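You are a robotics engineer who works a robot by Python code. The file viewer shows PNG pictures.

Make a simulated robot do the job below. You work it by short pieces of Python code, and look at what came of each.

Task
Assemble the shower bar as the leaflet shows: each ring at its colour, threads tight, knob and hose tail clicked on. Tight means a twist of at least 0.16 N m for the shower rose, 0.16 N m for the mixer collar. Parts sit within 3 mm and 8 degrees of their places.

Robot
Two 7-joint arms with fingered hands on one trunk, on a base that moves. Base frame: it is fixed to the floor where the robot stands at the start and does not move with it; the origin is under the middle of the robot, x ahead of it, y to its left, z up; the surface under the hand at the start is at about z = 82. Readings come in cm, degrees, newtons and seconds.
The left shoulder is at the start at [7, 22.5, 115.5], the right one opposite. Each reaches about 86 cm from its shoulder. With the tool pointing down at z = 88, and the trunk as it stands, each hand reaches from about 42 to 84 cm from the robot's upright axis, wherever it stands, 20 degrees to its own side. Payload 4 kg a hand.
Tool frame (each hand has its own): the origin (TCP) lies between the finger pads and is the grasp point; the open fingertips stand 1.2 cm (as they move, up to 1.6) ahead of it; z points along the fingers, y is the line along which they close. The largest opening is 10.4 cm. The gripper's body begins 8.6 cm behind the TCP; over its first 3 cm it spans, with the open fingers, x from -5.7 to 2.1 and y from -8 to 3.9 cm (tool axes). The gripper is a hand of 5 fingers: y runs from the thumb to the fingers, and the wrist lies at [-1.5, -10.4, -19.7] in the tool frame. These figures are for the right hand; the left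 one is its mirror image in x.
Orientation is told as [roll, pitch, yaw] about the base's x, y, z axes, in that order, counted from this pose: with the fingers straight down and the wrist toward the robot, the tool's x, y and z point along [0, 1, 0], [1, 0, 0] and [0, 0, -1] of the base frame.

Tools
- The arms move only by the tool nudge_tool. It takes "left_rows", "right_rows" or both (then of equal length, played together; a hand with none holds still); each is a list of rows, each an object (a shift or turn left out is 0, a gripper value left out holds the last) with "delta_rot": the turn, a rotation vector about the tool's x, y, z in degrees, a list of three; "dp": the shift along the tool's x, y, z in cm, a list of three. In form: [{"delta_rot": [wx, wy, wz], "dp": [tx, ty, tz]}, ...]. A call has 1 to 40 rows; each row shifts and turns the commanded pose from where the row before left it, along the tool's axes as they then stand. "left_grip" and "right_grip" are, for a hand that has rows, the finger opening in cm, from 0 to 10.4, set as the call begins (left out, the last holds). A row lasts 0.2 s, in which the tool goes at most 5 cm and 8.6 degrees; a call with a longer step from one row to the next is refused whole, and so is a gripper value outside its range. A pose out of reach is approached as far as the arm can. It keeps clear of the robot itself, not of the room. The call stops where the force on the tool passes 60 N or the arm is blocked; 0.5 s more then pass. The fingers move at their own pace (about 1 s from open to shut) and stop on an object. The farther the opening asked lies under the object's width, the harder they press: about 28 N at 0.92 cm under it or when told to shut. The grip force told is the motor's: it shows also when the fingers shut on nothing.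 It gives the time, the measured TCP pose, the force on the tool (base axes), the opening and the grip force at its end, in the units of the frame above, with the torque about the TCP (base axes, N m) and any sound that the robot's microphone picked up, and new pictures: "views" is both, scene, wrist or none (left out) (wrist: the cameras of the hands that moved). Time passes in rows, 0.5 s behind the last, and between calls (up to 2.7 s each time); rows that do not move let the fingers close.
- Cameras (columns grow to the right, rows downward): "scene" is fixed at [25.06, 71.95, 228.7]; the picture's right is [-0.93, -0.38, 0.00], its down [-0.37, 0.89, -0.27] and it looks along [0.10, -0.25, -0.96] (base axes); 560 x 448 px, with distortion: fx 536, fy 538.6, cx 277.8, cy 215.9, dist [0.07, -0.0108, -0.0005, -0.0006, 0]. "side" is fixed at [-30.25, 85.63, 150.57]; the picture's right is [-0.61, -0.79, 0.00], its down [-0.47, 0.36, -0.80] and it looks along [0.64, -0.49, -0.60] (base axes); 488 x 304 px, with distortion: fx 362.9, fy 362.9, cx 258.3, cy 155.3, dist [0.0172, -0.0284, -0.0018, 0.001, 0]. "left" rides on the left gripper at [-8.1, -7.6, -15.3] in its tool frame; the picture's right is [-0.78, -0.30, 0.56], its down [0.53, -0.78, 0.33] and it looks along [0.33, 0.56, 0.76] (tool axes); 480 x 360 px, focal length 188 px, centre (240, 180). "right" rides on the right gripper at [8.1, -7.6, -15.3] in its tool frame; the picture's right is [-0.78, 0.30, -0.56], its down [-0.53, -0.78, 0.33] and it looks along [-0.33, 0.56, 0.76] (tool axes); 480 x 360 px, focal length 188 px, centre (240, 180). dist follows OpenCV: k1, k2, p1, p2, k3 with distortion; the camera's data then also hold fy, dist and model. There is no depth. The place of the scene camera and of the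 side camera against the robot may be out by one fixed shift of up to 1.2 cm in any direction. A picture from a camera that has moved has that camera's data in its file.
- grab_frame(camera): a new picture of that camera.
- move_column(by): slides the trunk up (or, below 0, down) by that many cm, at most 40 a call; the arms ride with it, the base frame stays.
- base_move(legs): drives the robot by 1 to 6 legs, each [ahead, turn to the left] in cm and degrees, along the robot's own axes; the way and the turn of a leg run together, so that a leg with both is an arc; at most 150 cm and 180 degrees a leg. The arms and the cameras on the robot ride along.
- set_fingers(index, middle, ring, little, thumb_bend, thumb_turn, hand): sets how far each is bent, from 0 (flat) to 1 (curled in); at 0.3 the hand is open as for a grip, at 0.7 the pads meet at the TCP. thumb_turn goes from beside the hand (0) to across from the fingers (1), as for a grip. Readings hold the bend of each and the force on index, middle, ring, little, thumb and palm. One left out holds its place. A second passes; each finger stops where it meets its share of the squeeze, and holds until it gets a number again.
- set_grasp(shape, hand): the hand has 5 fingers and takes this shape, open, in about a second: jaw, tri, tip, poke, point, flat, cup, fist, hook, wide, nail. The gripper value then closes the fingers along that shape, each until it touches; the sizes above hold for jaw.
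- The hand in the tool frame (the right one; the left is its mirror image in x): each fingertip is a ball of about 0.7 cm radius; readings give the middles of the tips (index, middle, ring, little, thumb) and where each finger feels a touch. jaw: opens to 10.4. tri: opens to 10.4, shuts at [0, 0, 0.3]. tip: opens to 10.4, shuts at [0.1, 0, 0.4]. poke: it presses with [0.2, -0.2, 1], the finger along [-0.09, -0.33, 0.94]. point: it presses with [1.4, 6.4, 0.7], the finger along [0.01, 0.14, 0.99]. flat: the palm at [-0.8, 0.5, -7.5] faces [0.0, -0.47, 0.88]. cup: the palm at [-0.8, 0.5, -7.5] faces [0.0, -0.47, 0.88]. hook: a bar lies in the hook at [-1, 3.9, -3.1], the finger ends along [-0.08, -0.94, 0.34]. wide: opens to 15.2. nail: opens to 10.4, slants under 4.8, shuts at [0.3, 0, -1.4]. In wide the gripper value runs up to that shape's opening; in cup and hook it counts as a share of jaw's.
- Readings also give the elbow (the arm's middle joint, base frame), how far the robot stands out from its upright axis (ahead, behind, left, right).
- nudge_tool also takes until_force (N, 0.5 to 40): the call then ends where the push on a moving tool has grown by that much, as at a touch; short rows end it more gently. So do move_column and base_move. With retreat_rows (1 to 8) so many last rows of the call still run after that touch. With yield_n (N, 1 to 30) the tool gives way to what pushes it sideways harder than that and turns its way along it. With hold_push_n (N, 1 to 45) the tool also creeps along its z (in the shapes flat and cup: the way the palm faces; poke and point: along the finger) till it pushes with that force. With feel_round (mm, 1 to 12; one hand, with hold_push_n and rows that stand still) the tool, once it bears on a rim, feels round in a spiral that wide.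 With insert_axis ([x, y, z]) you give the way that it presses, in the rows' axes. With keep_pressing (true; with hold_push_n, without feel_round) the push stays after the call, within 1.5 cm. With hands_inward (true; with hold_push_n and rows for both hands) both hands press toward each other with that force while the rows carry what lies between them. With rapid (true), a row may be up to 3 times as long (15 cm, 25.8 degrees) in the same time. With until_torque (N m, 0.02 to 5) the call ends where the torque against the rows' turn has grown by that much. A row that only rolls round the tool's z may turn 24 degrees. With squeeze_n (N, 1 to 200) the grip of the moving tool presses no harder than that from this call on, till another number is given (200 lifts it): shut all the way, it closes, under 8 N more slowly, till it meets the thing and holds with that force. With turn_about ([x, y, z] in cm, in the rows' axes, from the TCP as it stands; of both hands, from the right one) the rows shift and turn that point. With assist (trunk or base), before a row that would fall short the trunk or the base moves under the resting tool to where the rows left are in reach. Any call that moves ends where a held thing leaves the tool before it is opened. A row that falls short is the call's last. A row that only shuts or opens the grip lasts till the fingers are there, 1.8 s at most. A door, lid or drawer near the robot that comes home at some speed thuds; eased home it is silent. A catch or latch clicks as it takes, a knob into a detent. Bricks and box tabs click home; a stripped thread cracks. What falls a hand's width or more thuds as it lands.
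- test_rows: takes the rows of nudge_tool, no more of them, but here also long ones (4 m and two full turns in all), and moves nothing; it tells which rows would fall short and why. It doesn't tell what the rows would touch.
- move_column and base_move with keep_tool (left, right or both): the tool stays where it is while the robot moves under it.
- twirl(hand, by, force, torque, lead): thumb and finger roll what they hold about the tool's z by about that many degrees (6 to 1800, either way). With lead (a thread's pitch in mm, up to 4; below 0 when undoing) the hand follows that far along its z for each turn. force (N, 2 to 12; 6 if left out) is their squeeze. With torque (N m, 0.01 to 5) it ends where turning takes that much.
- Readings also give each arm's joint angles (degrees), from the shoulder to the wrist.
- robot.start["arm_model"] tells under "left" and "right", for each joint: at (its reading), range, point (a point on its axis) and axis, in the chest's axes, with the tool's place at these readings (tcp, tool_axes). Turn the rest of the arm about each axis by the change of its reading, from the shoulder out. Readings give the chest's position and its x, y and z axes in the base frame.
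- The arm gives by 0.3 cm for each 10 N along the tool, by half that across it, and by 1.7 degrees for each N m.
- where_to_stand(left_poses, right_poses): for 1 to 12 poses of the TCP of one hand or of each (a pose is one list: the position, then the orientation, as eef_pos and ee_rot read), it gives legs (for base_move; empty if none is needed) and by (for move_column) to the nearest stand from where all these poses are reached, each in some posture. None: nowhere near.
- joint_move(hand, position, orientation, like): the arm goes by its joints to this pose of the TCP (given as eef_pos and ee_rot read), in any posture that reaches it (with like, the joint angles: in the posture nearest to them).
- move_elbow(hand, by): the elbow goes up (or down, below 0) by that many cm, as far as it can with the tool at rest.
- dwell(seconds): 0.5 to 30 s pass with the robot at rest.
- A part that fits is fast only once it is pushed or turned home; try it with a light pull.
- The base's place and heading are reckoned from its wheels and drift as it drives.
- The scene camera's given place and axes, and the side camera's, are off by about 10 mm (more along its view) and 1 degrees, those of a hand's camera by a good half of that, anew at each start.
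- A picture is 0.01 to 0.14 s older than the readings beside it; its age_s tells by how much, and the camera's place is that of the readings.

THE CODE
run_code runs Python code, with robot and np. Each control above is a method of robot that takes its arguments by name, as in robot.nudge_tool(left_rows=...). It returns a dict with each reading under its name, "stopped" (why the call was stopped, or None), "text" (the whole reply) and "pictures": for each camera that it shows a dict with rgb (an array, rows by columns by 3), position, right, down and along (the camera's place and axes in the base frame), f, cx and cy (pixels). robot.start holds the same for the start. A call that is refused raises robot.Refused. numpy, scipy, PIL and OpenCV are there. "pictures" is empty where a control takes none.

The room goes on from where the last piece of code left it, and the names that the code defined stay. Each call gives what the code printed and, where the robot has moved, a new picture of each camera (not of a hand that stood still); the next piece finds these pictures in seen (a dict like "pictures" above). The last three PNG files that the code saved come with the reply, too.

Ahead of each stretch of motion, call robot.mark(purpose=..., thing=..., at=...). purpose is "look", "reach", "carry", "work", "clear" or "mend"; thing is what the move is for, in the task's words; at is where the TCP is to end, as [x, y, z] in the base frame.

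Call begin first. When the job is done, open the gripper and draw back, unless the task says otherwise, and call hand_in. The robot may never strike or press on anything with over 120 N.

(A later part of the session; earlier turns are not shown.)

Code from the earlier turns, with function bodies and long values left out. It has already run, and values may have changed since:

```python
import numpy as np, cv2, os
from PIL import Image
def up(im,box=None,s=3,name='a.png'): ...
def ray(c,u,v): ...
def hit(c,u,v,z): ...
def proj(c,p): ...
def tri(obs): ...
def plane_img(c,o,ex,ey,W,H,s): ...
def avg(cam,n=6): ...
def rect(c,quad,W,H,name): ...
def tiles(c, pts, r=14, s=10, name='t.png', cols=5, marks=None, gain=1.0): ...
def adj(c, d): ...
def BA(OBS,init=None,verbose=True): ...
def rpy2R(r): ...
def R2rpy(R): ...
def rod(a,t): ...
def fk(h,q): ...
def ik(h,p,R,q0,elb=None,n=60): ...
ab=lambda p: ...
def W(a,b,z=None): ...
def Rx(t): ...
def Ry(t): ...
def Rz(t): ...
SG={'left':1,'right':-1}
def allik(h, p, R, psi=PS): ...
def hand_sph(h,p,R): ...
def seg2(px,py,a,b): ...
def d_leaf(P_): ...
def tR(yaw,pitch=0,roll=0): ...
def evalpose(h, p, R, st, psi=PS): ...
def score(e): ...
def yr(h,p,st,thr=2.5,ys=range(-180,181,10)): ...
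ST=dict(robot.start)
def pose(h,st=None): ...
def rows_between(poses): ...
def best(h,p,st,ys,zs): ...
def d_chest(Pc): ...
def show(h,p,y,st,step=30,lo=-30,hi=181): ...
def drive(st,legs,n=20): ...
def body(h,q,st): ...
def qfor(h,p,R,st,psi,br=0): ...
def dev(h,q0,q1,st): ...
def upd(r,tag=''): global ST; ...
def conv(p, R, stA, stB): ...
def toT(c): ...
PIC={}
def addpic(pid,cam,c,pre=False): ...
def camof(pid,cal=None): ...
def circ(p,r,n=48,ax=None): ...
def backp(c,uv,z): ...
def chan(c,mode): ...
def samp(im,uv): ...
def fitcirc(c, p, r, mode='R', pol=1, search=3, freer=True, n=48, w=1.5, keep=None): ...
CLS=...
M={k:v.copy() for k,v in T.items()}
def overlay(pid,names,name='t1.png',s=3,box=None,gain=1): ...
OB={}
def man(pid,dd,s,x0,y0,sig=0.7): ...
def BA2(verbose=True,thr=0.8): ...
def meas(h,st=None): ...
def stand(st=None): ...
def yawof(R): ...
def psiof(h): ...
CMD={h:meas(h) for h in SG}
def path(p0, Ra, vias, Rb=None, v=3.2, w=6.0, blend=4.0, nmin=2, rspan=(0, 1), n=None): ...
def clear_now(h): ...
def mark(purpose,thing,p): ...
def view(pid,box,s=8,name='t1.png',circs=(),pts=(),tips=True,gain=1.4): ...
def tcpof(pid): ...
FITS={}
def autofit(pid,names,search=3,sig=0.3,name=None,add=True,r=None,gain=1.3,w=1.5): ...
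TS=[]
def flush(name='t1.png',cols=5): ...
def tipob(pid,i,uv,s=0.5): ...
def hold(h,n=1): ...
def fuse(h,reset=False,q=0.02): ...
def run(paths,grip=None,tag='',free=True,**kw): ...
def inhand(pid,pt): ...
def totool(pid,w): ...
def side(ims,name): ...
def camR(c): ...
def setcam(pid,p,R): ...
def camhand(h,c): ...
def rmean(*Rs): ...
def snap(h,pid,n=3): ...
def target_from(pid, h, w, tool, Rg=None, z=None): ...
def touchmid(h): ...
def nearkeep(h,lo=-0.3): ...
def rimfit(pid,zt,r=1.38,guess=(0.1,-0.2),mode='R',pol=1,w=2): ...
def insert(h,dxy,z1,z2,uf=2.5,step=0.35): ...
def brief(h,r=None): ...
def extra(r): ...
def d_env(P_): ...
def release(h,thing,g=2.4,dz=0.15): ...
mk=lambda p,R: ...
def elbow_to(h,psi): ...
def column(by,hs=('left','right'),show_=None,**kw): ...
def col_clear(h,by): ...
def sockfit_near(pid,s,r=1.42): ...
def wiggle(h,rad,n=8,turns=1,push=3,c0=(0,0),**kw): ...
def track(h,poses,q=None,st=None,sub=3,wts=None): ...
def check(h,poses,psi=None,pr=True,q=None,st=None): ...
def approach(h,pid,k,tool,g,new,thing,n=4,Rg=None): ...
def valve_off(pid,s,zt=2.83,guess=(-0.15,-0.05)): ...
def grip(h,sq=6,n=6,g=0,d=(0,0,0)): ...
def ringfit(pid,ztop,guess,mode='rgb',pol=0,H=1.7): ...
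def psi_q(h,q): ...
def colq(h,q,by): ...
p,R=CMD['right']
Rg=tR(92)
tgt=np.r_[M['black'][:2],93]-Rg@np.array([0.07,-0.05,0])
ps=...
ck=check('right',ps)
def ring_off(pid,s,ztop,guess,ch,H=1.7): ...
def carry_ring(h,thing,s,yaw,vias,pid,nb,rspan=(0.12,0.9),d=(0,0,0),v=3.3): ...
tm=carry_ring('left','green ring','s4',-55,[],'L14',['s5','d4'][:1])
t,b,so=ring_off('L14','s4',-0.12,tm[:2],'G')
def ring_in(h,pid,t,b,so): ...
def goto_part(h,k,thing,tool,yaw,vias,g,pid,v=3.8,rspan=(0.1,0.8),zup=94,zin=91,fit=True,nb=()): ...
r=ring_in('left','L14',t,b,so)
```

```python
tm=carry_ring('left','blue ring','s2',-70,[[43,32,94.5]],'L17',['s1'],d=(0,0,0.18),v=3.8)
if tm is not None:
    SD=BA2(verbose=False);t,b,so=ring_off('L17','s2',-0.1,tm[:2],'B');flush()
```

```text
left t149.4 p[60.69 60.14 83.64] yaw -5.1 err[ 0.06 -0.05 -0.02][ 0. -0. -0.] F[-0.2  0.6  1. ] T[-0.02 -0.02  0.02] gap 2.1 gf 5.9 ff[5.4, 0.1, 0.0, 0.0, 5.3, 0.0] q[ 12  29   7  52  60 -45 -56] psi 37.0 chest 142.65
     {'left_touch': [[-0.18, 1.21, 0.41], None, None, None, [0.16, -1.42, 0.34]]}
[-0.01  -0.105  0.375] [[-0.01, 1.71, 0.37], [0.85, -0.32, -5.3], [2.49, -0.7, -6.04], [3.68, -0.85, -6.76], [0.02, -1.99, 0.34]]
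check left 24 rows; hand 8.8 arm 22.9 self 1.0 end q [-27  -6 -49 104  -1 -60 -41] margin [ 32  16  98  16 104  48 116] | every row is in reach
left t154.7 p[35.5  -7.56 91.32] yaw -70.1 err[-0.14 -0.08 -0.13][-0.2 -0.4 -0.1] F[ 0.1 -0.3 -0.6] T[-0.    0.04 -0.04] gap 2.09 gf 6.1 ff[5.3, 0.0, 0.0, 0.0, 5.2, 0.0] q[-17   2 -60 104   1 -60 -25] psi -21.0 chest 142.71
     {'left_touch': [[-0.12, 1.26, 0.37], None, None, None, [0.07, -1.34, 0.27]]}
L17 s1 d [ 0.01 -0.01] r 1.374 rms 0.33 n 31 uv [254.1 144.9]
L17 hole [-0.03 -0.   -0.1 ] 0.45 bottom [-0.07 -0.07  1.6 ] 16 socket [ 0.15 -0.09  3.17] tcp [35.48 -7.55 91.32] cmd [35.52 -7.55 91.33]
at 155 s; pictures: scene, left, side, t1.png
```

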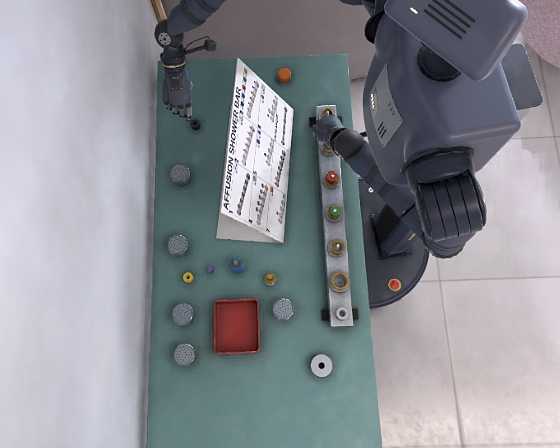

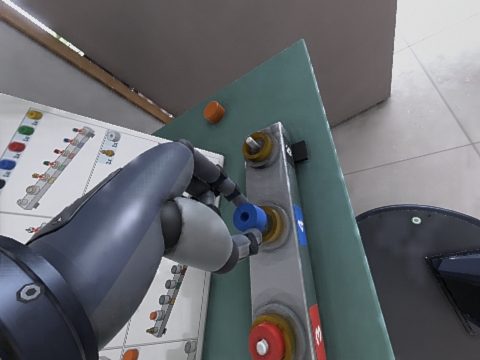

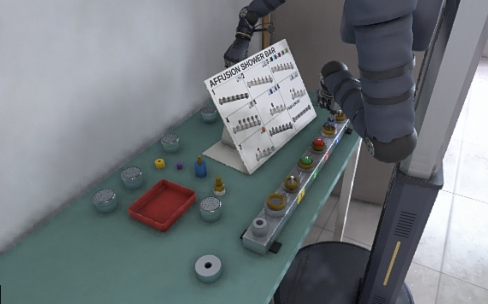

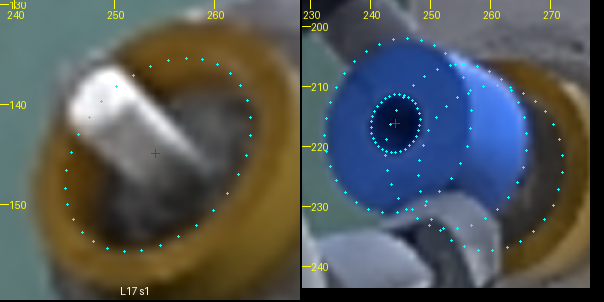

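```python
r=ring_in('left','L17',t,b,so)
if not r['stopped']:
    snap('left','L18');view('L18',(220,185,285,245),12,'t2.png',[(M['s2'],1.44)],tips=False,gain=1.1)
    release('left','blue ring',g=4.0)
    p,R=CMD['left'];Rg=tR(-35);tgt=np.r_[M['yel'][:2],93.0]-Rg@np.array([-0.04,-0.1,0])
    ps=path(p,R,[np.r_[p[:2],94.5],[40,22,95],[52,36,95.5],[70,34,95],tgt],Rg,v=3.8,rspan=(0.1,0.8),blend=6);ck=check('left',ps);print(colq('left',ck[3],-9.4))
    if ck[0]>2.5 and ck[1]>3 and ck[2]:
        mark('reach','yellow ring',np.r_[tgt[:2],83.65])
        r=run({'left':ps},grip=4.2);snap('left','L19');autofit('L19',['yel','pur'],search=2.5);flush()
```

```text
shift [ 0.19 -0.07]
left t157.2 p[35.87 -7.43 89.74] yaw -70.1 err[ 0.2  -0.01  0.3 ][-0. -0. -0.] F[-0.6 -0.1  0.3] T[-0.    0.02  0.  ] gap 2.23 gf 6.0 ff[5.5, 0.0, 0.0, 0.0, 5.7, 0.0] q[-16   2 -59 101   2 -57 -26] psi -20.0 chest 142.71
    stopped in row 9 (left hand): the force on the tool changed by as much as was asked; the commanded pose now lies on the row's line, as far along as th {'left_touch': [[-0.09, 1.18, 0.49], None, None, None, [0.0, -1.37, 0.29]]}
at 157 s; pictures: scene, left, side
```

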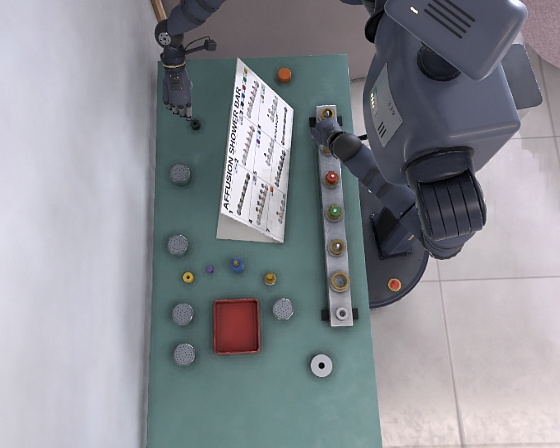

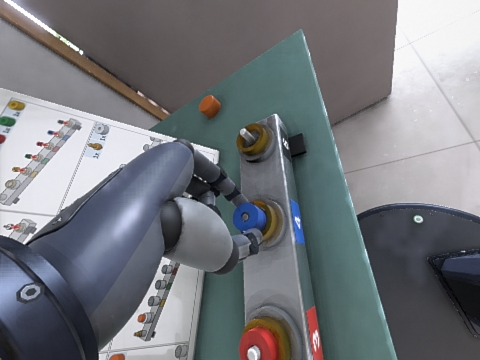

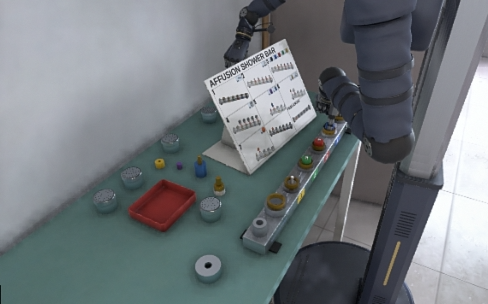

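```python
snap('left','L18');c=camof('L18')
f=fitcirc(c,M['s2'],1.93,'yel',1,search=1.5,freer=False,keep=lambda uv,nr:(nr[:,1]<-0.6));
autofit('L18',['s1'],search=2.5);SD=BA2(verbose=False);t,b,so=ring_off('L18','s2',-0.1,(0,0),'B');flush()
view('L18',(220,185,285,245),12,'t2.png',[(M['s2'],1.44),(M['s2'],1.93)],tips=False,gain=1.1)
```

```text
L18 s1 d [ 0.19 -0.01] r 1.355 rms 0.31 n 27 uv [248.7 137.5]
L18 hole [-0.08 -0.04 -0.1 ] 0.47 bottom [-0.01 -0.08  1.6 ] 17 socket [-0.13 -0.09  1.55] tcp [35.77 -7.46 89.7 ] cmd [35.87 -7.43 89.74]
at 157 s; pictures: t1.png, t2.png
```

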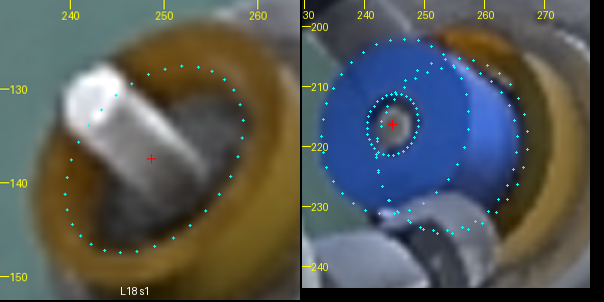

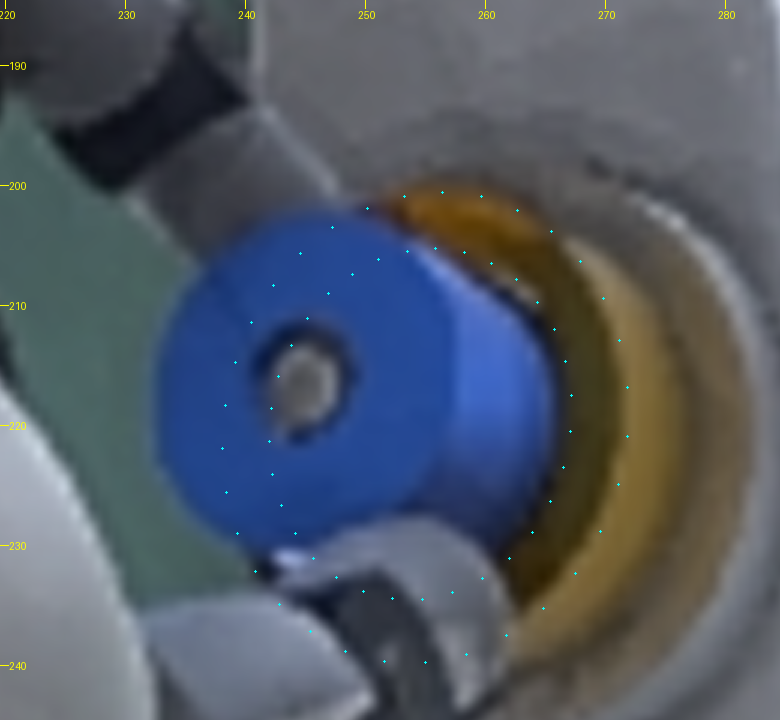

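```python
CMD['left']=(tcpof('L18')[0],CMD['left'][1])
r=insert('left',(-0.16,-0.03),89.7,89.38,uf=3,step=0.17)
snap('left','L18b');view('L18b',(220,185,285,245),12,'t2.png',[(M['s2'],1.44)],tips=False,gain=1.1)
if not r['stopped']:
    release('left','blue ring',g=4.0)
    p,R=CMD['left'];Rg=tR(-35);tgt=np.r_[M['yel'][:2],93.0]-Rg@np.array([-0.04,-0.1,0])
    ps=path(p,R,[np.r_[p[:2],94.5],[40,22,95],[52,36,95.5],[70,34,95],tgt],Rg,v=3.8,rspan=(0.1,0.8),blend=6);ck=check('left',ps);print(colq('left',ck[3],-9.4))
    if ck[0]>2.5 and ck[1]>3 and ck[2]:
        mark('reach','yellow ring',np.r_[tgt[:2],83.65])
        r=run({'left':ps},grip=4.2);snap('left','L19');autofit('L19',['yel','pur'],search=2.5);flush()
```

```text
left t158.5 p[35.54 -7.43 89.42] yaw -70.1 err[-0.07  0.06  0.04][-0.1 -0.  -0. ] F[ 0.  -0.7  1.6] T[-0.03 -0.01 -0.02] gap 2.22 gf 6.1 ff[6.7, 0.0, 0.1, 0.0, 5.2, 0.1] q[-16   2 -59 101   2 -56 -26] psi -21.0 chest 142.64
     {'left_touch': [[-0.14, 1.31, 0.6], None, None, None, [0.1, -1.34, 0.3]]}
left t160.2 p[35.54 -7.33 89.44] yaw -70.1 err[-0.03  0.13 -0.11][0. 0. 0.] F[ 0.6 -0.1  0.4] T[-0.01 -0.03  0.01] gap 4.06 gf 0.0 ff[0.0, 0.0, 0.0, 0.0, 0.0, 0.1] q[-16   2 -59 101   2 -56 -26] psi -21.0 chest 142.64
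check left 23 rows; hand 3.3 arm 14.3 self 3.7 end q [ 33  18 -33  63  49 -53 -32] margin [ 43  25  88  15 107  49 140] | every row is in reach
(np.float64(3.3), np.float64(14.2))
left t165.2 p[76.77 28.89 93.05] yaw -35.4 err[ 0.18 -0.1   0.05][ 0.3  0.1 -0.4] F[ 0.  -0.9 -0.3] T[-0.02 -0.    0.04] gap 4.25 gf 0.0 ff[0.0, 0.0, 0.0, 0.0, 0.0, 0.0] q[ 33  18 -33  64  49 -53 -32] psi 37.0 chest 142.5
L19 yel d [ 0.05 -0.04] r 1.358 rms 0.15 n 44 uv [283.3 230.3]
L19 pur d [ 0.02 -0.01] r 0.759 rms 0.16 n 36 uv [337.7 241.7]
at 165 s; pictures: scene, left, side, t2.png, t1.png
```

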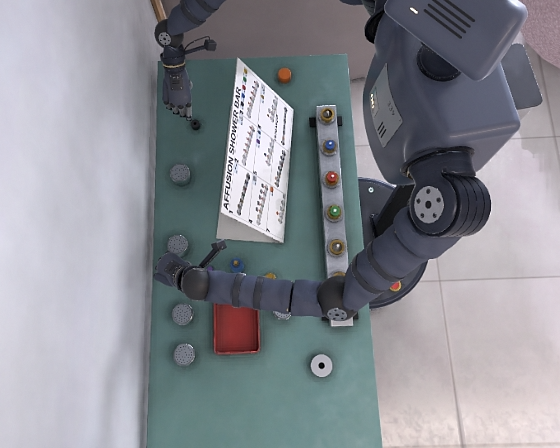

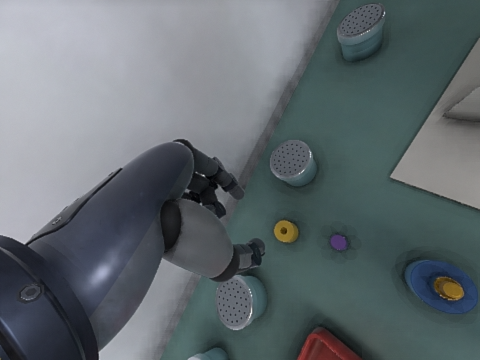

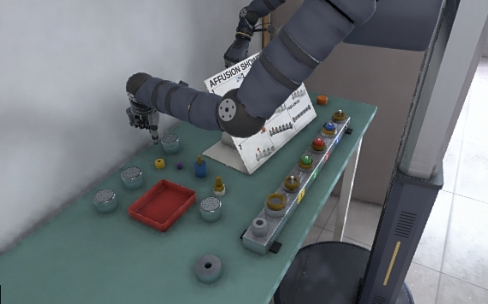

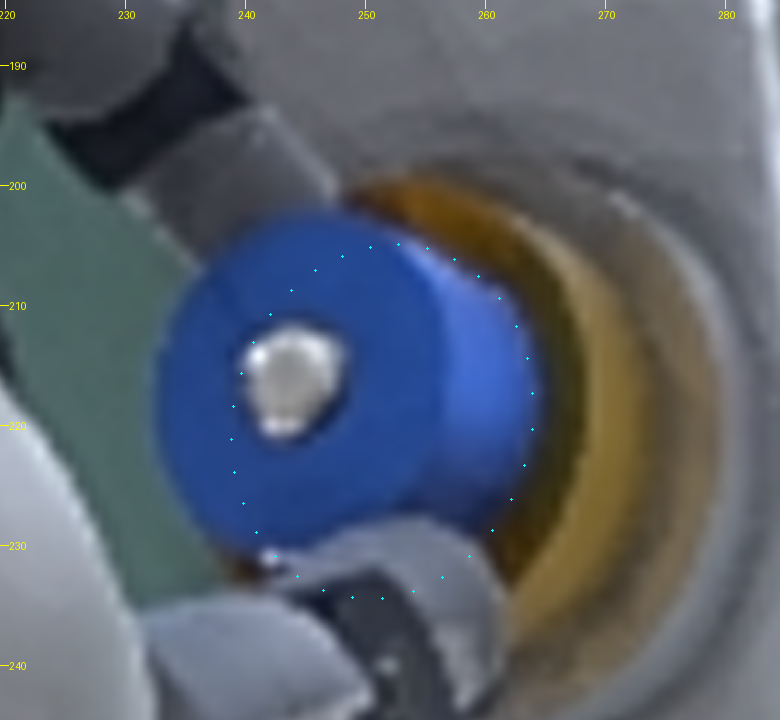

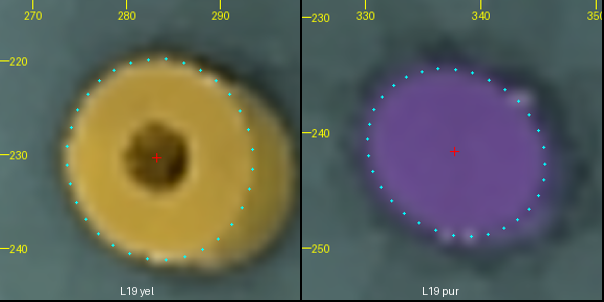

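```python
brief('right');fuse('right');print(CMD['left'][0],CMD['right'][0],col_clear('right',-9.3),col_clear('left',-9.3))
mark('reach','yellow ring and black ring',np.r_[CMD['left'][0][:2],83.7])
column(-9.25,show_='right');brief('left');fuse('left',q=0.05)
snap('right','R30');snap('left','L20');autofit('R30',['black'],search=2.5);autofit('L20',['yel','pur'],search=2.5);flush()
eR=totool('R30',FITS[('R30','black')]['p']);eL=totool('L20',FITS[('L20','yel')]['p']);print(eR.round(2),eL.round(2))
```

```text
right t165.2 p[ 75.54 -17.56  92.79] yaw 92.0 err[ 0.03 -0.02 -0.06][ 0.  -0.1 -0.1] F[-0.2  0.2  0.6] T[-0.02 -0.01  0.03] gap 3.99 gf 0.1 ff[0.0, 0.0, 0.0, 0.0, 0.0, 0.0] q[  64   46 -104   55  141  -51 -103] psi 112.0 chest 142.5
[76.73804027 28.90704198 93.04183131] [ 75.51844519 -17.54710365  92.82345268] (np.float64(4.2), np.float64(5.2)) (np.float64(5.9), np.float64(14.1))
right t166.9 p[ 75.5  -17.53  83.65] yaw 92.1 err[-0.02  0.02  0.08][ 0.  -0.1  0.1] F[ 0.1 -0.7  0.2] T[-0.    0.01  0.  ] gap 3.99 gf 0.0 ff[0.0, 0.0, 0.0, 0.1, 0.0, 0.0] q[  64   46 -104   55  141  -51 -103] psi 112.0 chest 133.42
left t166.9 p[76.59 28.87 83.74] yaw -35.3 err[-0.14 -0.04 -0.05][-0.1 -0.1  0. ] F[ 0.1  0.5 -0.8] T[0.02 0.01 0.02] gap 4.25 gf 0.0 ff[0.1, 0.0, 0.1, 0.0, 0.0, 0.0] q[ 32  17 -32  64  48 -54 -32] psi 36.0 chest 133.42
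R30 black d [-0.13 -0.02] r 1.332 rms 0.19 n 34 uv [233.  210.5]
L20 yel d [-0.08  0.  ] r 1.349 rms 0.15 n 43 uv [245.7 219.2]
L20 pur d [-0.07  0.03] r 0.752 rms 0.16 n 40 uv [317.3 233.1]
[ 0.26 -0.04 -0.1 ] [-0.04 -0.3  -0.  ]
at 167 s; pictures: scene, right, left, side, t1.png
```

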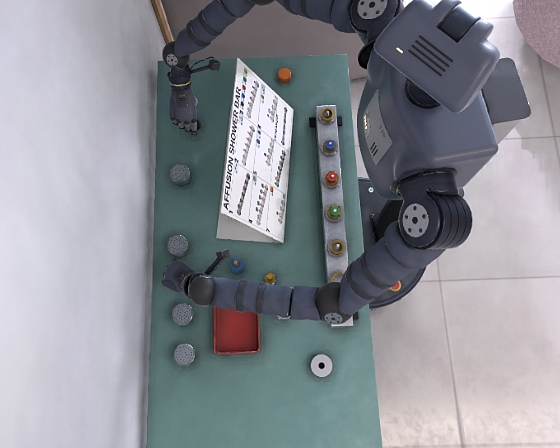

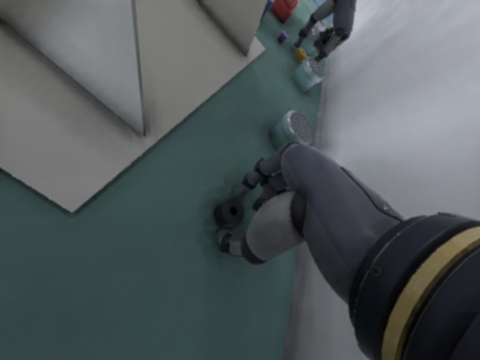

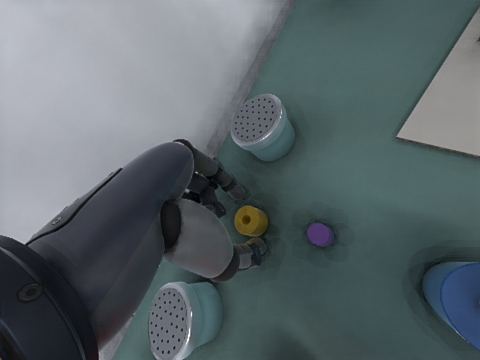

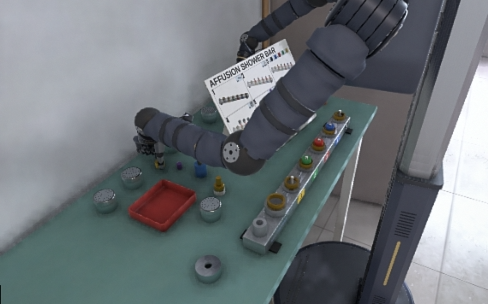

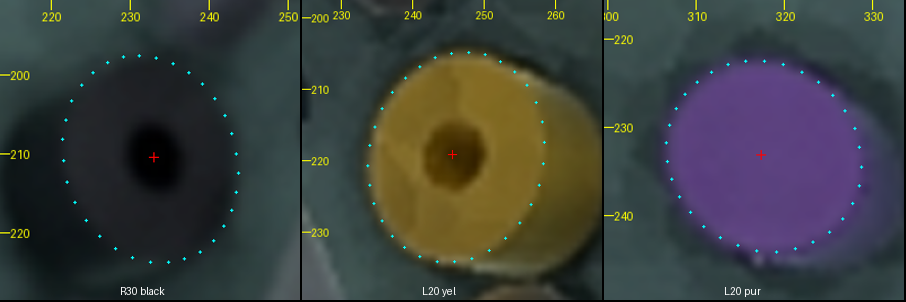

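```python
def still(h,d,n): p,R=CMD[h];q=p+R@np.array(d,float);return [(p,R)]+[(q,R)]*n
ST.pop('left_touch',None);ST.pop('right_touch',None)
r=run({'right':still('right',(0.17,0.03,0),7),'left':still('left',(0,-0.2,0.1),7)},grip=0,squeeze_n=6)
tR_,tL_=touchmid('right'),touchmid('left');print(tR_,tL_)
if tR_ is not None and tL_ is not None:
    mark('carry','black ring and yellow ring',M['s1']+[0,0,1.3])
    column(9.25,show_='right')
    p,R=CMD['right'];Rg=tR(85);tgt=np.r_[M['s1'][:2],91.5]-Rg@np.array([0.1,0,0])
    pr_=path(p,R,[np.r_[p[:2],115],[56,-15,115],[46,-15,105],tgt+[0,0,3],tgt],Rg,v=3.5,blend=5,rspan=(0.4,0.9));ck=check('right',pr_)
    p,R=CMD['left'];Rg=tR(-45);tgt=np.r_[M['s5'][:2],91.5]-Rg@np.array([-0.04,-0.1,0])
    pl_=path(p,R,[[70,34,96],[52,35,96],tgt+[0,0,3],tgt],Rg,blend=6,n=len(pr_)-1);ck2=check('left',pl_)
```

```text
right t168.7 p[ 75.18 -17.54  83.63] yaw 92.0 err[-0.16 -0.02  0.02][-0.   0.  -0.1] F[ 0.3  0.2 -0.4] T[ 0.04 -0.01 -0.04] gap 1.97 gf 6.2 ff[5.5, 0.0, 0.0, 0.0, 5.5, 0.0] q[  64   46 -104   56  140  -51 -103] psi 112.0 chest 133.42
left t168.7 p[76.52 28.87 83.78] yaw -35.3 err[ 0.02 -0.13  0.12][0. 0. 0.] F[-0.2 -0.8 -0.1] T[-0.   -0.03  0.  ] gap 2.09 gf 5.9 ff[5.2, 0.0, 0.1, 0.1, 5.4, 0.0] q[ 32  18 -32  64  48 -53 -32] psi 36.0 chest 133.42
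     {'left_touch': [[-0.04, 1.15, 0.34], None, None, None, [0.15, -1.41, 0.3]], 'right_touch': [[-0.05, 1.18, 0.4], None, None, None, [0.08, -1.51, 0.34]]}
[ 0.015 -0.165  0.37 ] [ 0.055 -0.13   0.32 ]
right t170.3 p[ 75.51 -17.6   92.77] yaw 92.1 err[ 0.22 -0.07 -0.1 ][-0.   0.1  0.1] F[0.2 0.1 0.4] T[ 0.02 -0.02  0.01] gap 1.99 gf 5.7 ff[5.5, 0.1, 0.0, 0.0, 5.5, 0.0] q[  63   46 -104   56  140  -51 -103] psi 112.0 chest 142.74
     {'left_touch': [[-0.04, 1.17, 0.35], None, None, None, [0.11, -1.42, 0.29]], 'right_touch': [[-0.08, 1.26, 0.44], None, None, None, [0.08, -1.5, 0.23]]}
check right 23 rows; hand 4.6 arm 5.8 self 15.5 end q [  23   80 -103  122  -18   -6   37] margin [74 55 10  8 24 56 69] | every row is in reach
check left 23 rows; hand 3.3 arm 14.3 self 8.6 end q [-39  39 -23 126  25 -39 -21] margin [ 26  40 115  13 108  57 140] | every row is in reach
at 170 s; pictures: scene, right, left, side
```

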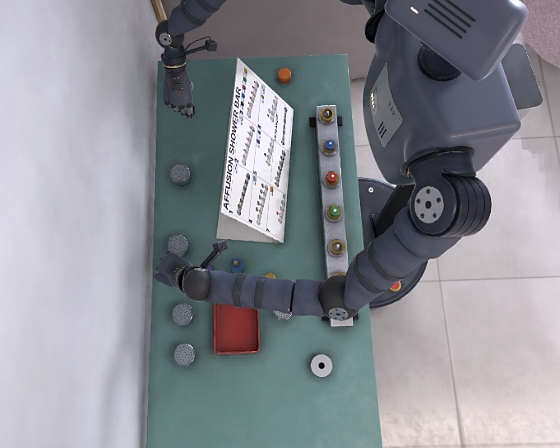

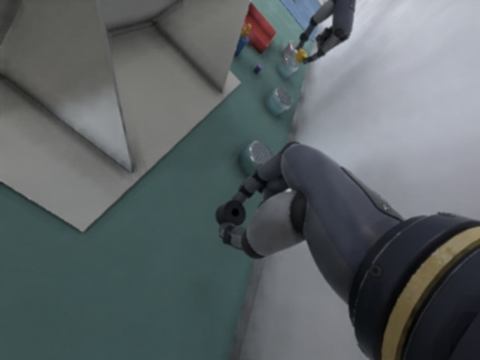

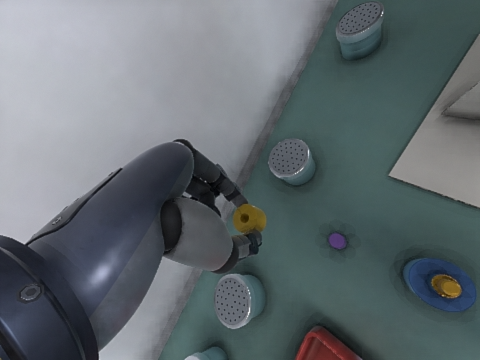

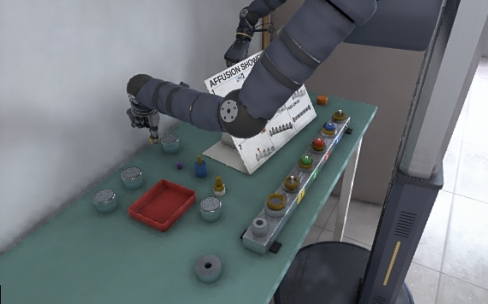

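```python
p,R=CMD['right']
for yw in (45,60,110,120):
    Rg=tR(yw);tgt=np.r_[M['s1'][:2],91.5]
    ps=path(p,R,[np.r_[p[:2],115],[56,-15,115],[46,-15,105],tgt+[0,0,3],tgt],Rg,v=3.5,blend=5,rspan=(0.4,0.9));Q=track('right',ps);print(yw,'q6 range',Q[:,5].min().round(),Q[:,5].max().round());ck=check('right',ps,q=ST['right_joint angles'])
    g=np.r_[M['R1'][:2],96]
    ps2=path(tgt,Rg,[tgt+[0,0,3],[48,-12,106],[57,-8,114.5],[77,-2,114.5],g+[0,0,10],g],tR(88),v=3.8,blend=6,rspan=(0.05,0.6));ck=check('right',ps2,q=ck[3]);print('   psi',psi_q('right',ck[3]),colq('right',ck[3],-11))
```

```text
45 q6 range -59.0 -19.0
check right 23 rows; hand 4.6 arm 5.8 self 10.6 end q [ 120  119 -199  125  -30  -19   54] margin [ 50  28 -52   1  24  56  69] | not tested
check right 21 rows; hand 2.5 arm 3.0 self 8.5 end q [ 223  157 -223   56   78  -67  -71] margin [-58 -10 -76   1  81  34 101] | not tested
   psi 50.0 (np.float64(2.5), np.float64(-4.4))
60 q6 range -59.0 -14.0
check right 23 rows; hand 4.6 arm 5.8 self 12.7 end q [ 130  109 -209  124  -26  -14   48] margin [ 40  38 -62   3  24  56  69] | not tested
check right 21 rows; hand 2.5 arm 3.0 self 10.1 end q [ 223  157 -224   56   78  -67  -71] margin [-59 -10 -77   3  80  34 101] | not tested
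   psi 50.0 (np.float64(2.5), np.float64(-4.3))
110 q6 range -59.0 -9.0
check right 23 rows; hand 4.6 arm 5.8 self 15.5 end q [  60   73 -138  120   83   -9  -74] margin [75 60  9 11 24 56 69] | not tested
check right 21 rows; hand 2.5 arm 3.0 self 12.7 end q [  67   30 -100   56  127  -44  -77] margin [76 53  9 11 37 67 95] | not tested
   psi 101.0 (np.float64(2.5), np.float64(3.0))
120 q6 range -59.0 -17.0
check right 23 rows; hand 4.6 arm 5.8 self 15.5 end q [  61   71 -136  120   89  -17  -85] margin [75 62 11 13 24 56 69] | not tested
check right 21 rows; hand 2.5 arm 3.0 self 12.7 end q [  67   30 -100   56  127  -44  -77] margin [76 53 11 12 37 67 87] | not tested
   psi 101.0 (np.float64(2.5), np.float64(3.0))
at 170 s; pictures: none, as the robot has not moved
```

```python
p,R=CMD['right'];Rg=tR(120);tgt=np.r_[M['s1'][:2],91.5]-Rg@np.array([0.08,-0.08,0])
pr_=path(p,R,[np.r_[p[:2],115],[56,-15,115],[46,-15,105],tgt+[0,0,3],tgt],Rg,v=3.5,blend=5,rspan=(0.4,0.9));ck=check('right',pr_)
p,R=CMD['left'];Rg=tR(-45);tgt=np.r_[M['s5'][:2],91.5]-Rg@np.array([-0.04,-0.1,0])
pl_=path(p,R,[[70,34,96],[52,35,96],tgt+[0,0,3],tgt],Rg,blend=6,n=len(pr_)-1)
if ck[2]:
    r=run({'right':pr_,'left':pl_});snap('right','R31');snap('left','L21')
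    autofit('L21',['mix'],search=2.5)
    f=fitcirc(camof('R31'),M['s1'],1.42,'yel',-1,search=1,freer=False,keep=lambda uv,nr:(nr[:,0]<-0.2));print(f['p']-M['s1'],f['n']);OB[('R31','s1')]=(f['uv'],0.5)
    f=fitcirc(camof('L21'),M['s5'],1.44,'yel',-1,search=1,freer=False,keep=lambda uv,nr:(nr[:,0]>0.3));print(f['p']-M['s5'],f['n']);OB[('L21','s5')]=(f['uv'],0.5)
    SD=BA2(verbose=False)
    oR=ring_off('R31','s1',-0.1,(0.05,-0.1),'lum');oL=ring_off('L21','s5',-0.08,(0,-0.1),'R');flush()
    side([view('R31',(195,185,260,245),11,None,[(M['s1'],1.42),(M['s1'],1.93)],tips=False,gain=1.3),view('L21',(220,185,285,245),11,None,[(M['s5'],1.44),(M['s5'],1.93)],tips=False,gain=1.1)],'t2.png')
```

```text
check right 23 rows; hand 4.6 arm 5.8 self 15.5 end q [  61   71 -136  120   89  -17  -85] margin [75 62 11 13 24 56 69] | every row is in reach
right t175.4 p[ 35.73 -17.33  91.69] yaw 119.7 err[-0.07  0.01  0.19][-0.1  0.  -0.3] F[ 0.2  0.2 -0.1] T[-0.03  0.   -0.04] gap 1.99 gf 5.7 ff[5.4, 0.0, 0.0, 0.1, 5.5, 0.0] q[  52   74 -125  120   87  -21  -85] psi 141.0 chest 142.73
left t175.4 p[35.24 22.42 91.62] yaw -44.8 err[-0.01 -0.16  0.12][0.1 0.3 0.2] F[-0.2  1.2 -0.4] T[-0.03  0.01  0.  ] gap 2.26 gf 5.7 ff[5.7, 0.0, 0.0, 0.0, 5.7, 0.0] q[-39  38 -24 127  24 -40 -20] psi 51.0 chest 142.73
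     {'left_touch': [[-0.11, 1.24, 0.43], None, None, None, [0.22, -1.4, 0.21]], 'right_touch': [[-0.13, 1.2, 0.34], None, None, None, [0.07, -1.51, 0.3]]}
L21 mix d [0.01 0.11] r 1.813 rms 0.14 n 48 uv [223.5 321.1]
[-0.03770715  0.13850402  0.        ] 16
[0.02397404 0.01487424 0.        ] 19
R31 hole [-0.01 -0.09 -0.1 ] 0.41 bottom [ 0.07 -0.38  1.6 ] 8 socket [0.03 0.   3.48] tcp [ 35.78 -17.41  91.65] cmd [ 35.75 -17.33  91.64]
L21 hole [ 0.07 -0.07 -0.08] 0.45 bottom [ 0.01 -0.13  1.62] 17 socket [ 0.08 -0.24  3.37] tcp [35.28 22.38 91.54] cmd [35.25 22.46 91.59]
at 175 s; pictures: scene, right, left, side, t1.png, t2.png
```

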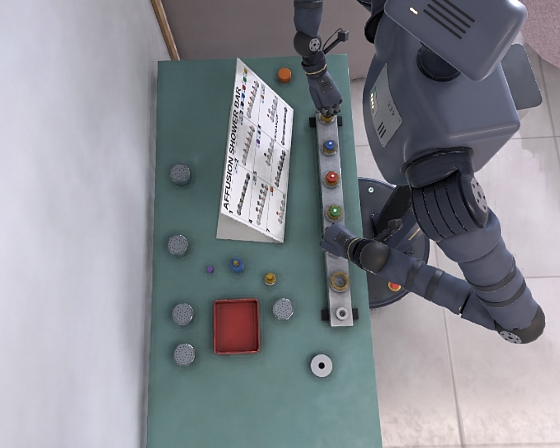

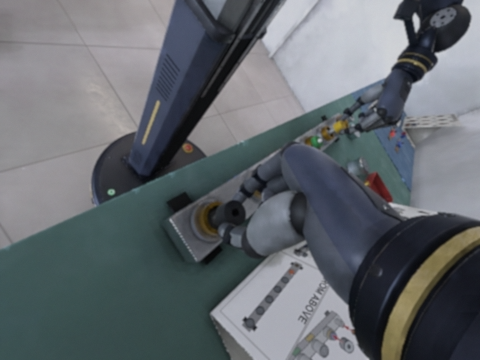

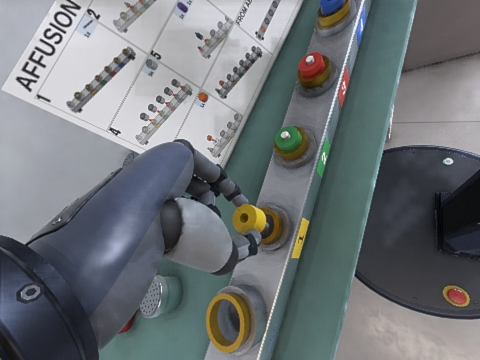

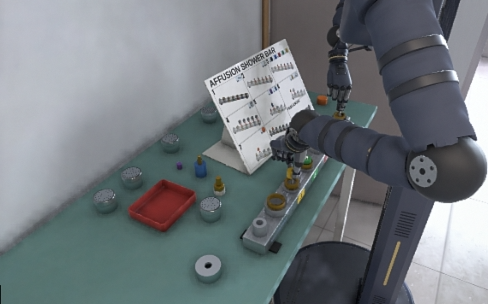

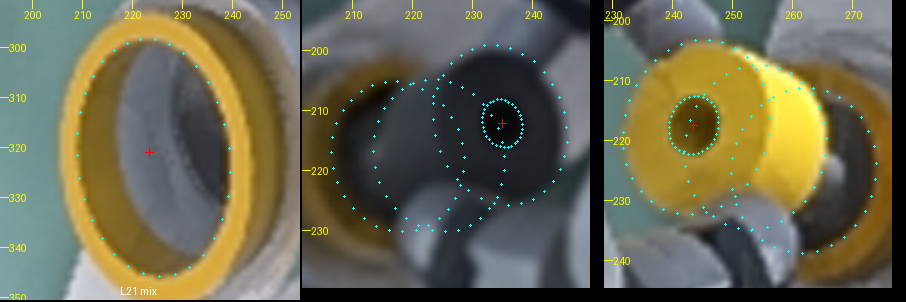

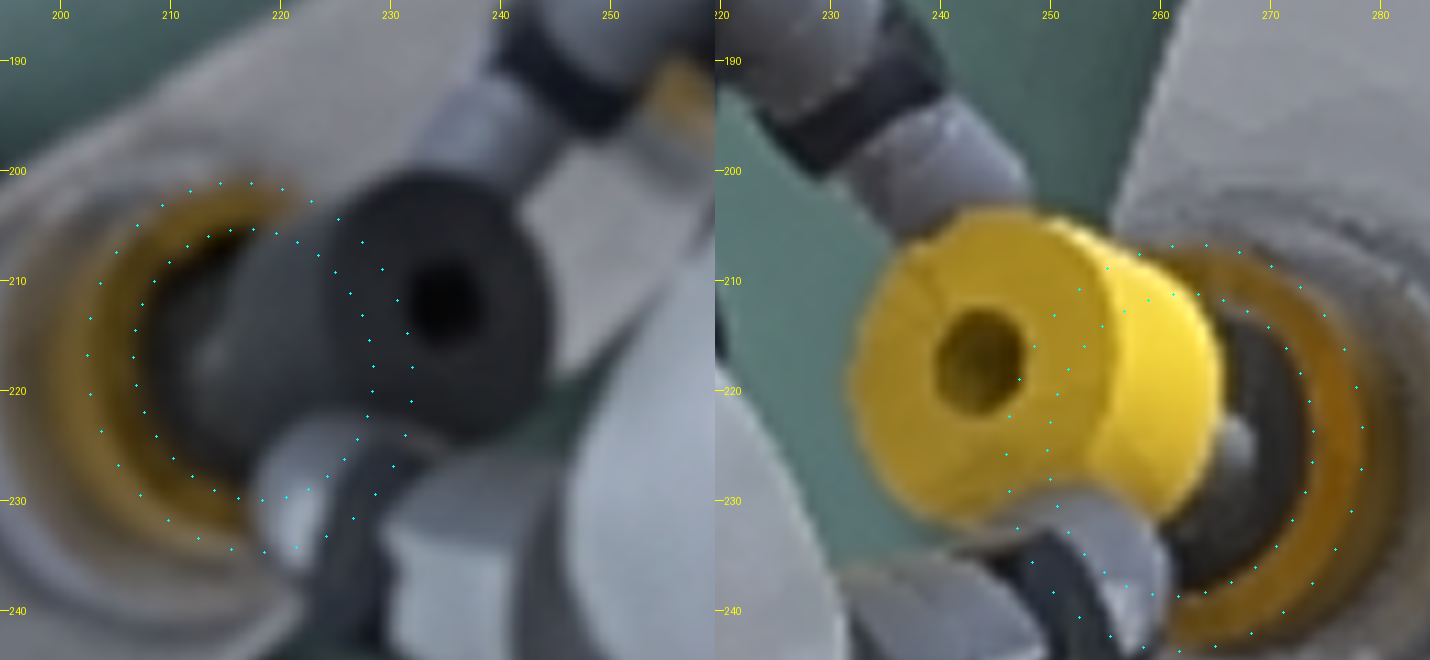

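```python
mark('carry','black ring',M['s1']+[0,0,1.3])
r1=ring_in('right','R31',oR[0],oR[0]*np.nan,oR[2])
mark('carry','yellow ring',M['s5']+[0,0,1.3])
r2=ring_in('left','L21',*oL)
snap('right','R32');snap('left','L22')
side([view('R32',(195,185,260,245),11,None,[(M['s1'],1.42),(M['s1'],1.93)],tips=False,gain=1.3),view('L22',(220,185,285,245),11,None,[(M['s5'],1.44),(M['s5'],1.93)],tips=False,gain=1.1)],'t2.png')
```

```text
shift [0.04 0.1 ]
right t177.6 p[ 35.72 -17.3   89.33] yaw 119.7 err[ 0.06 -0.03 -0.08][-0.   0.  -0.1] F[1.3 0.2 0.1] T[-0.03  0.    0.01] gap 1.98 gf 6.2 ff[5.6, 0.0, 0.0, 0.0, 5.4, 0.0] q[  46   71 -121  115   89  -19  -88] psi 142.0 chest 142.68
     {'left_touch': [[-0.14, 1.17, 0.37], None, None, None, [0.21, -1.42, 0.13]], 'right_touch': [[-0.05, 1.2, 0.52], None, None, None, [0.04, -1.49, 0.34]]}
shift [ 0.02 -0.16]
left t179.8 p[35.26 22.63 89.52] yaw -44.8 err[0.11 0.04 0.05][0.  0.1 0.1] F[ 0.1 -0.  -1.2] T[ 0.04 -0.01  0.  ] gap 2.27 gf 6.2 ff[5.6, 0.1, 0.0, 0.1, 5.6, 0.0] q[-37  38 -26 122  24 -37 -21] psi 53.0 chest 142.68
     {'left_touch': [[-0.12, 1.19, 0.43], None, None, None, [0.11, -1.35, 0.18]], 'right_touch': [[-0.04, 1.18, 0.46], None, None, None, [0.16, -1.37, 0.3]]}
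at 180 s; pictures: scene, right, left, side, t2.png
```

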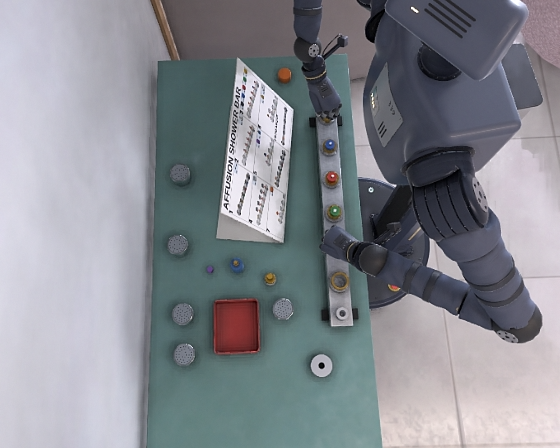

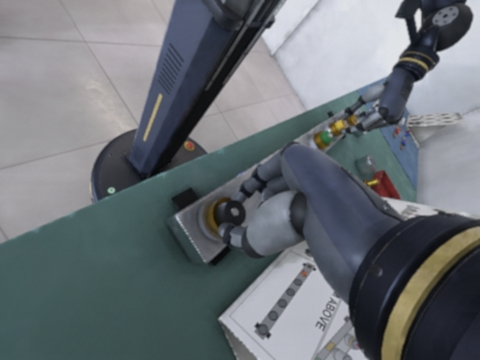

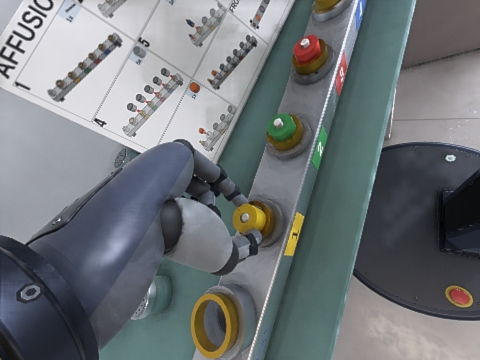

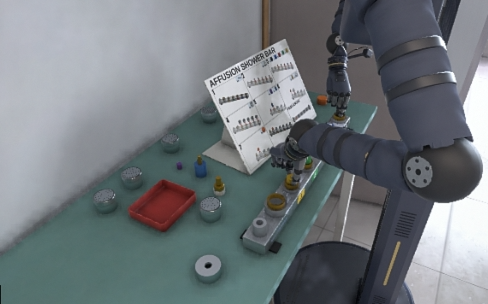

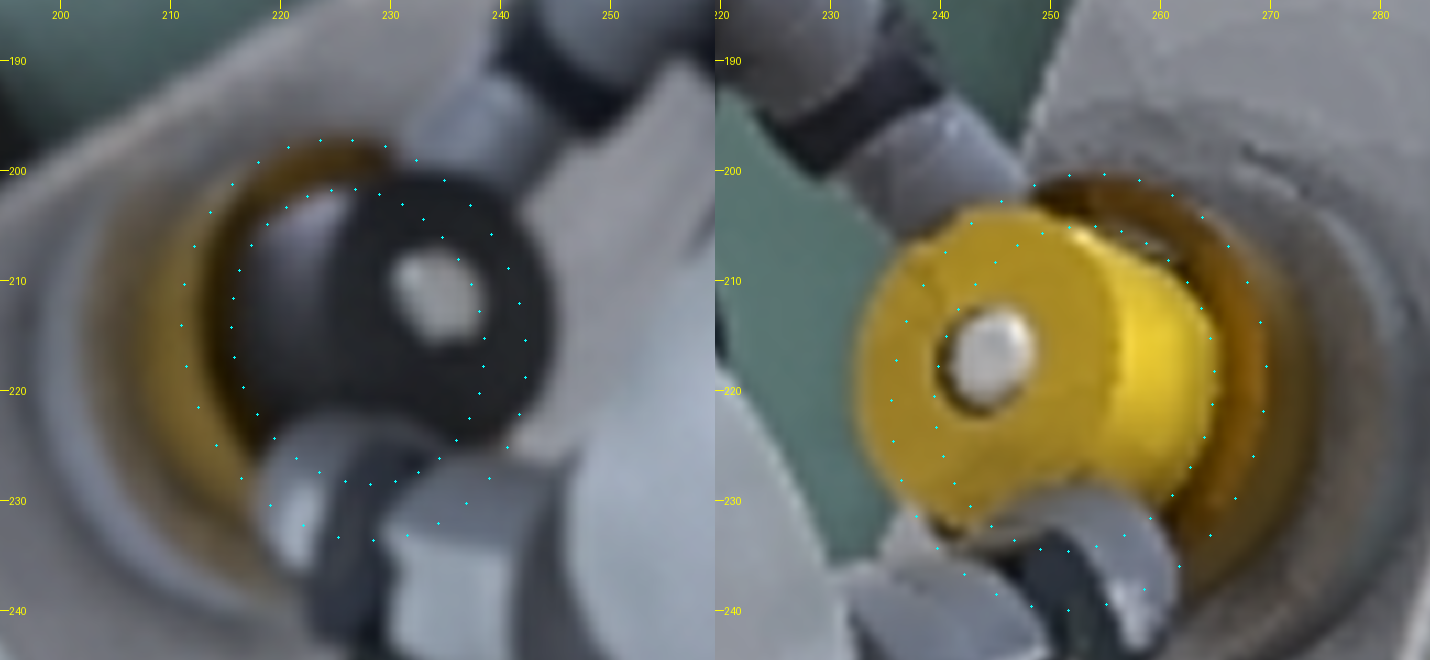

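```python
CLS['rose']=(2.6,'R',1)
ims=[]
for pid,k in [('L20','R2'),('L19','R2'),('L5','R5'),('L16','R4'),('L19','R1'),('R19','R1')]:
    c=camof(pid);u,v=np.round(proj(c,M[k]-[0,0,1.5])).astype(int);h=int(np.abs(proj(c,circ(M[k],2.6))-proj(c,M[k])).max()*1.65)
    t=view(pid,(u-h,v-h,u+h,v+h),max(3,int(250/h)),None,[(M[k],2.35),(M[k]-[0,0,0.3],2.65),(np.r_[M[k][:2],82.15],2.65)],tips=False,gain=1.3).resize((500,500));ims.append(t)
o=Image.new('RGB',(1500,1000))
for i,t in enumerate(ims): o.paste(t,((i%3)*500,(i//3)*500))
o.save('t1.png');print([(k,M[k].round(2)) for k in ['R1','R2','R3','R4','R5']])
ims=[]
for pid,k in [('L22','s4'),('L22','s3'),('L5','mix'),('L22','mix')]:
    c=camof(pid);u,v=np.round(proj(c,M[k]-[0,0,0.8])).astype(int);h=int(np.abs(proj(c,circ(M[k],2.6))-proj(c,M[k])).max()*1.5);r1=1.93 if k!='mix' else 2.3
    ims.append(view(pid,(u-h,v-h,u+h,v+h),max(3,int(250/h)),None,[(M[k],r1),(M[k]-[0,0,1.2],r1),(M[k]-[0,0,1.2],r1+0.5)]+([(M[k]+[0,0,0.8],1.35)] if k!='mix' else []),tips=False,gain=1.2).resize((450,450)))
side(ims,'t2.png')
```

```text
[('R1', array([79.02, -1.02, 86.24])), ('R2', array([79.12, 20.27, 86.24])), ('R3', array([77.16, 39.13, 86.24])), ('R4', array([76.51, 49.66, 86.24])), ('R5', array([50.34, 38.7 , 86.24]))]
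at 180 s; pictures: t1.png, t2.png
```

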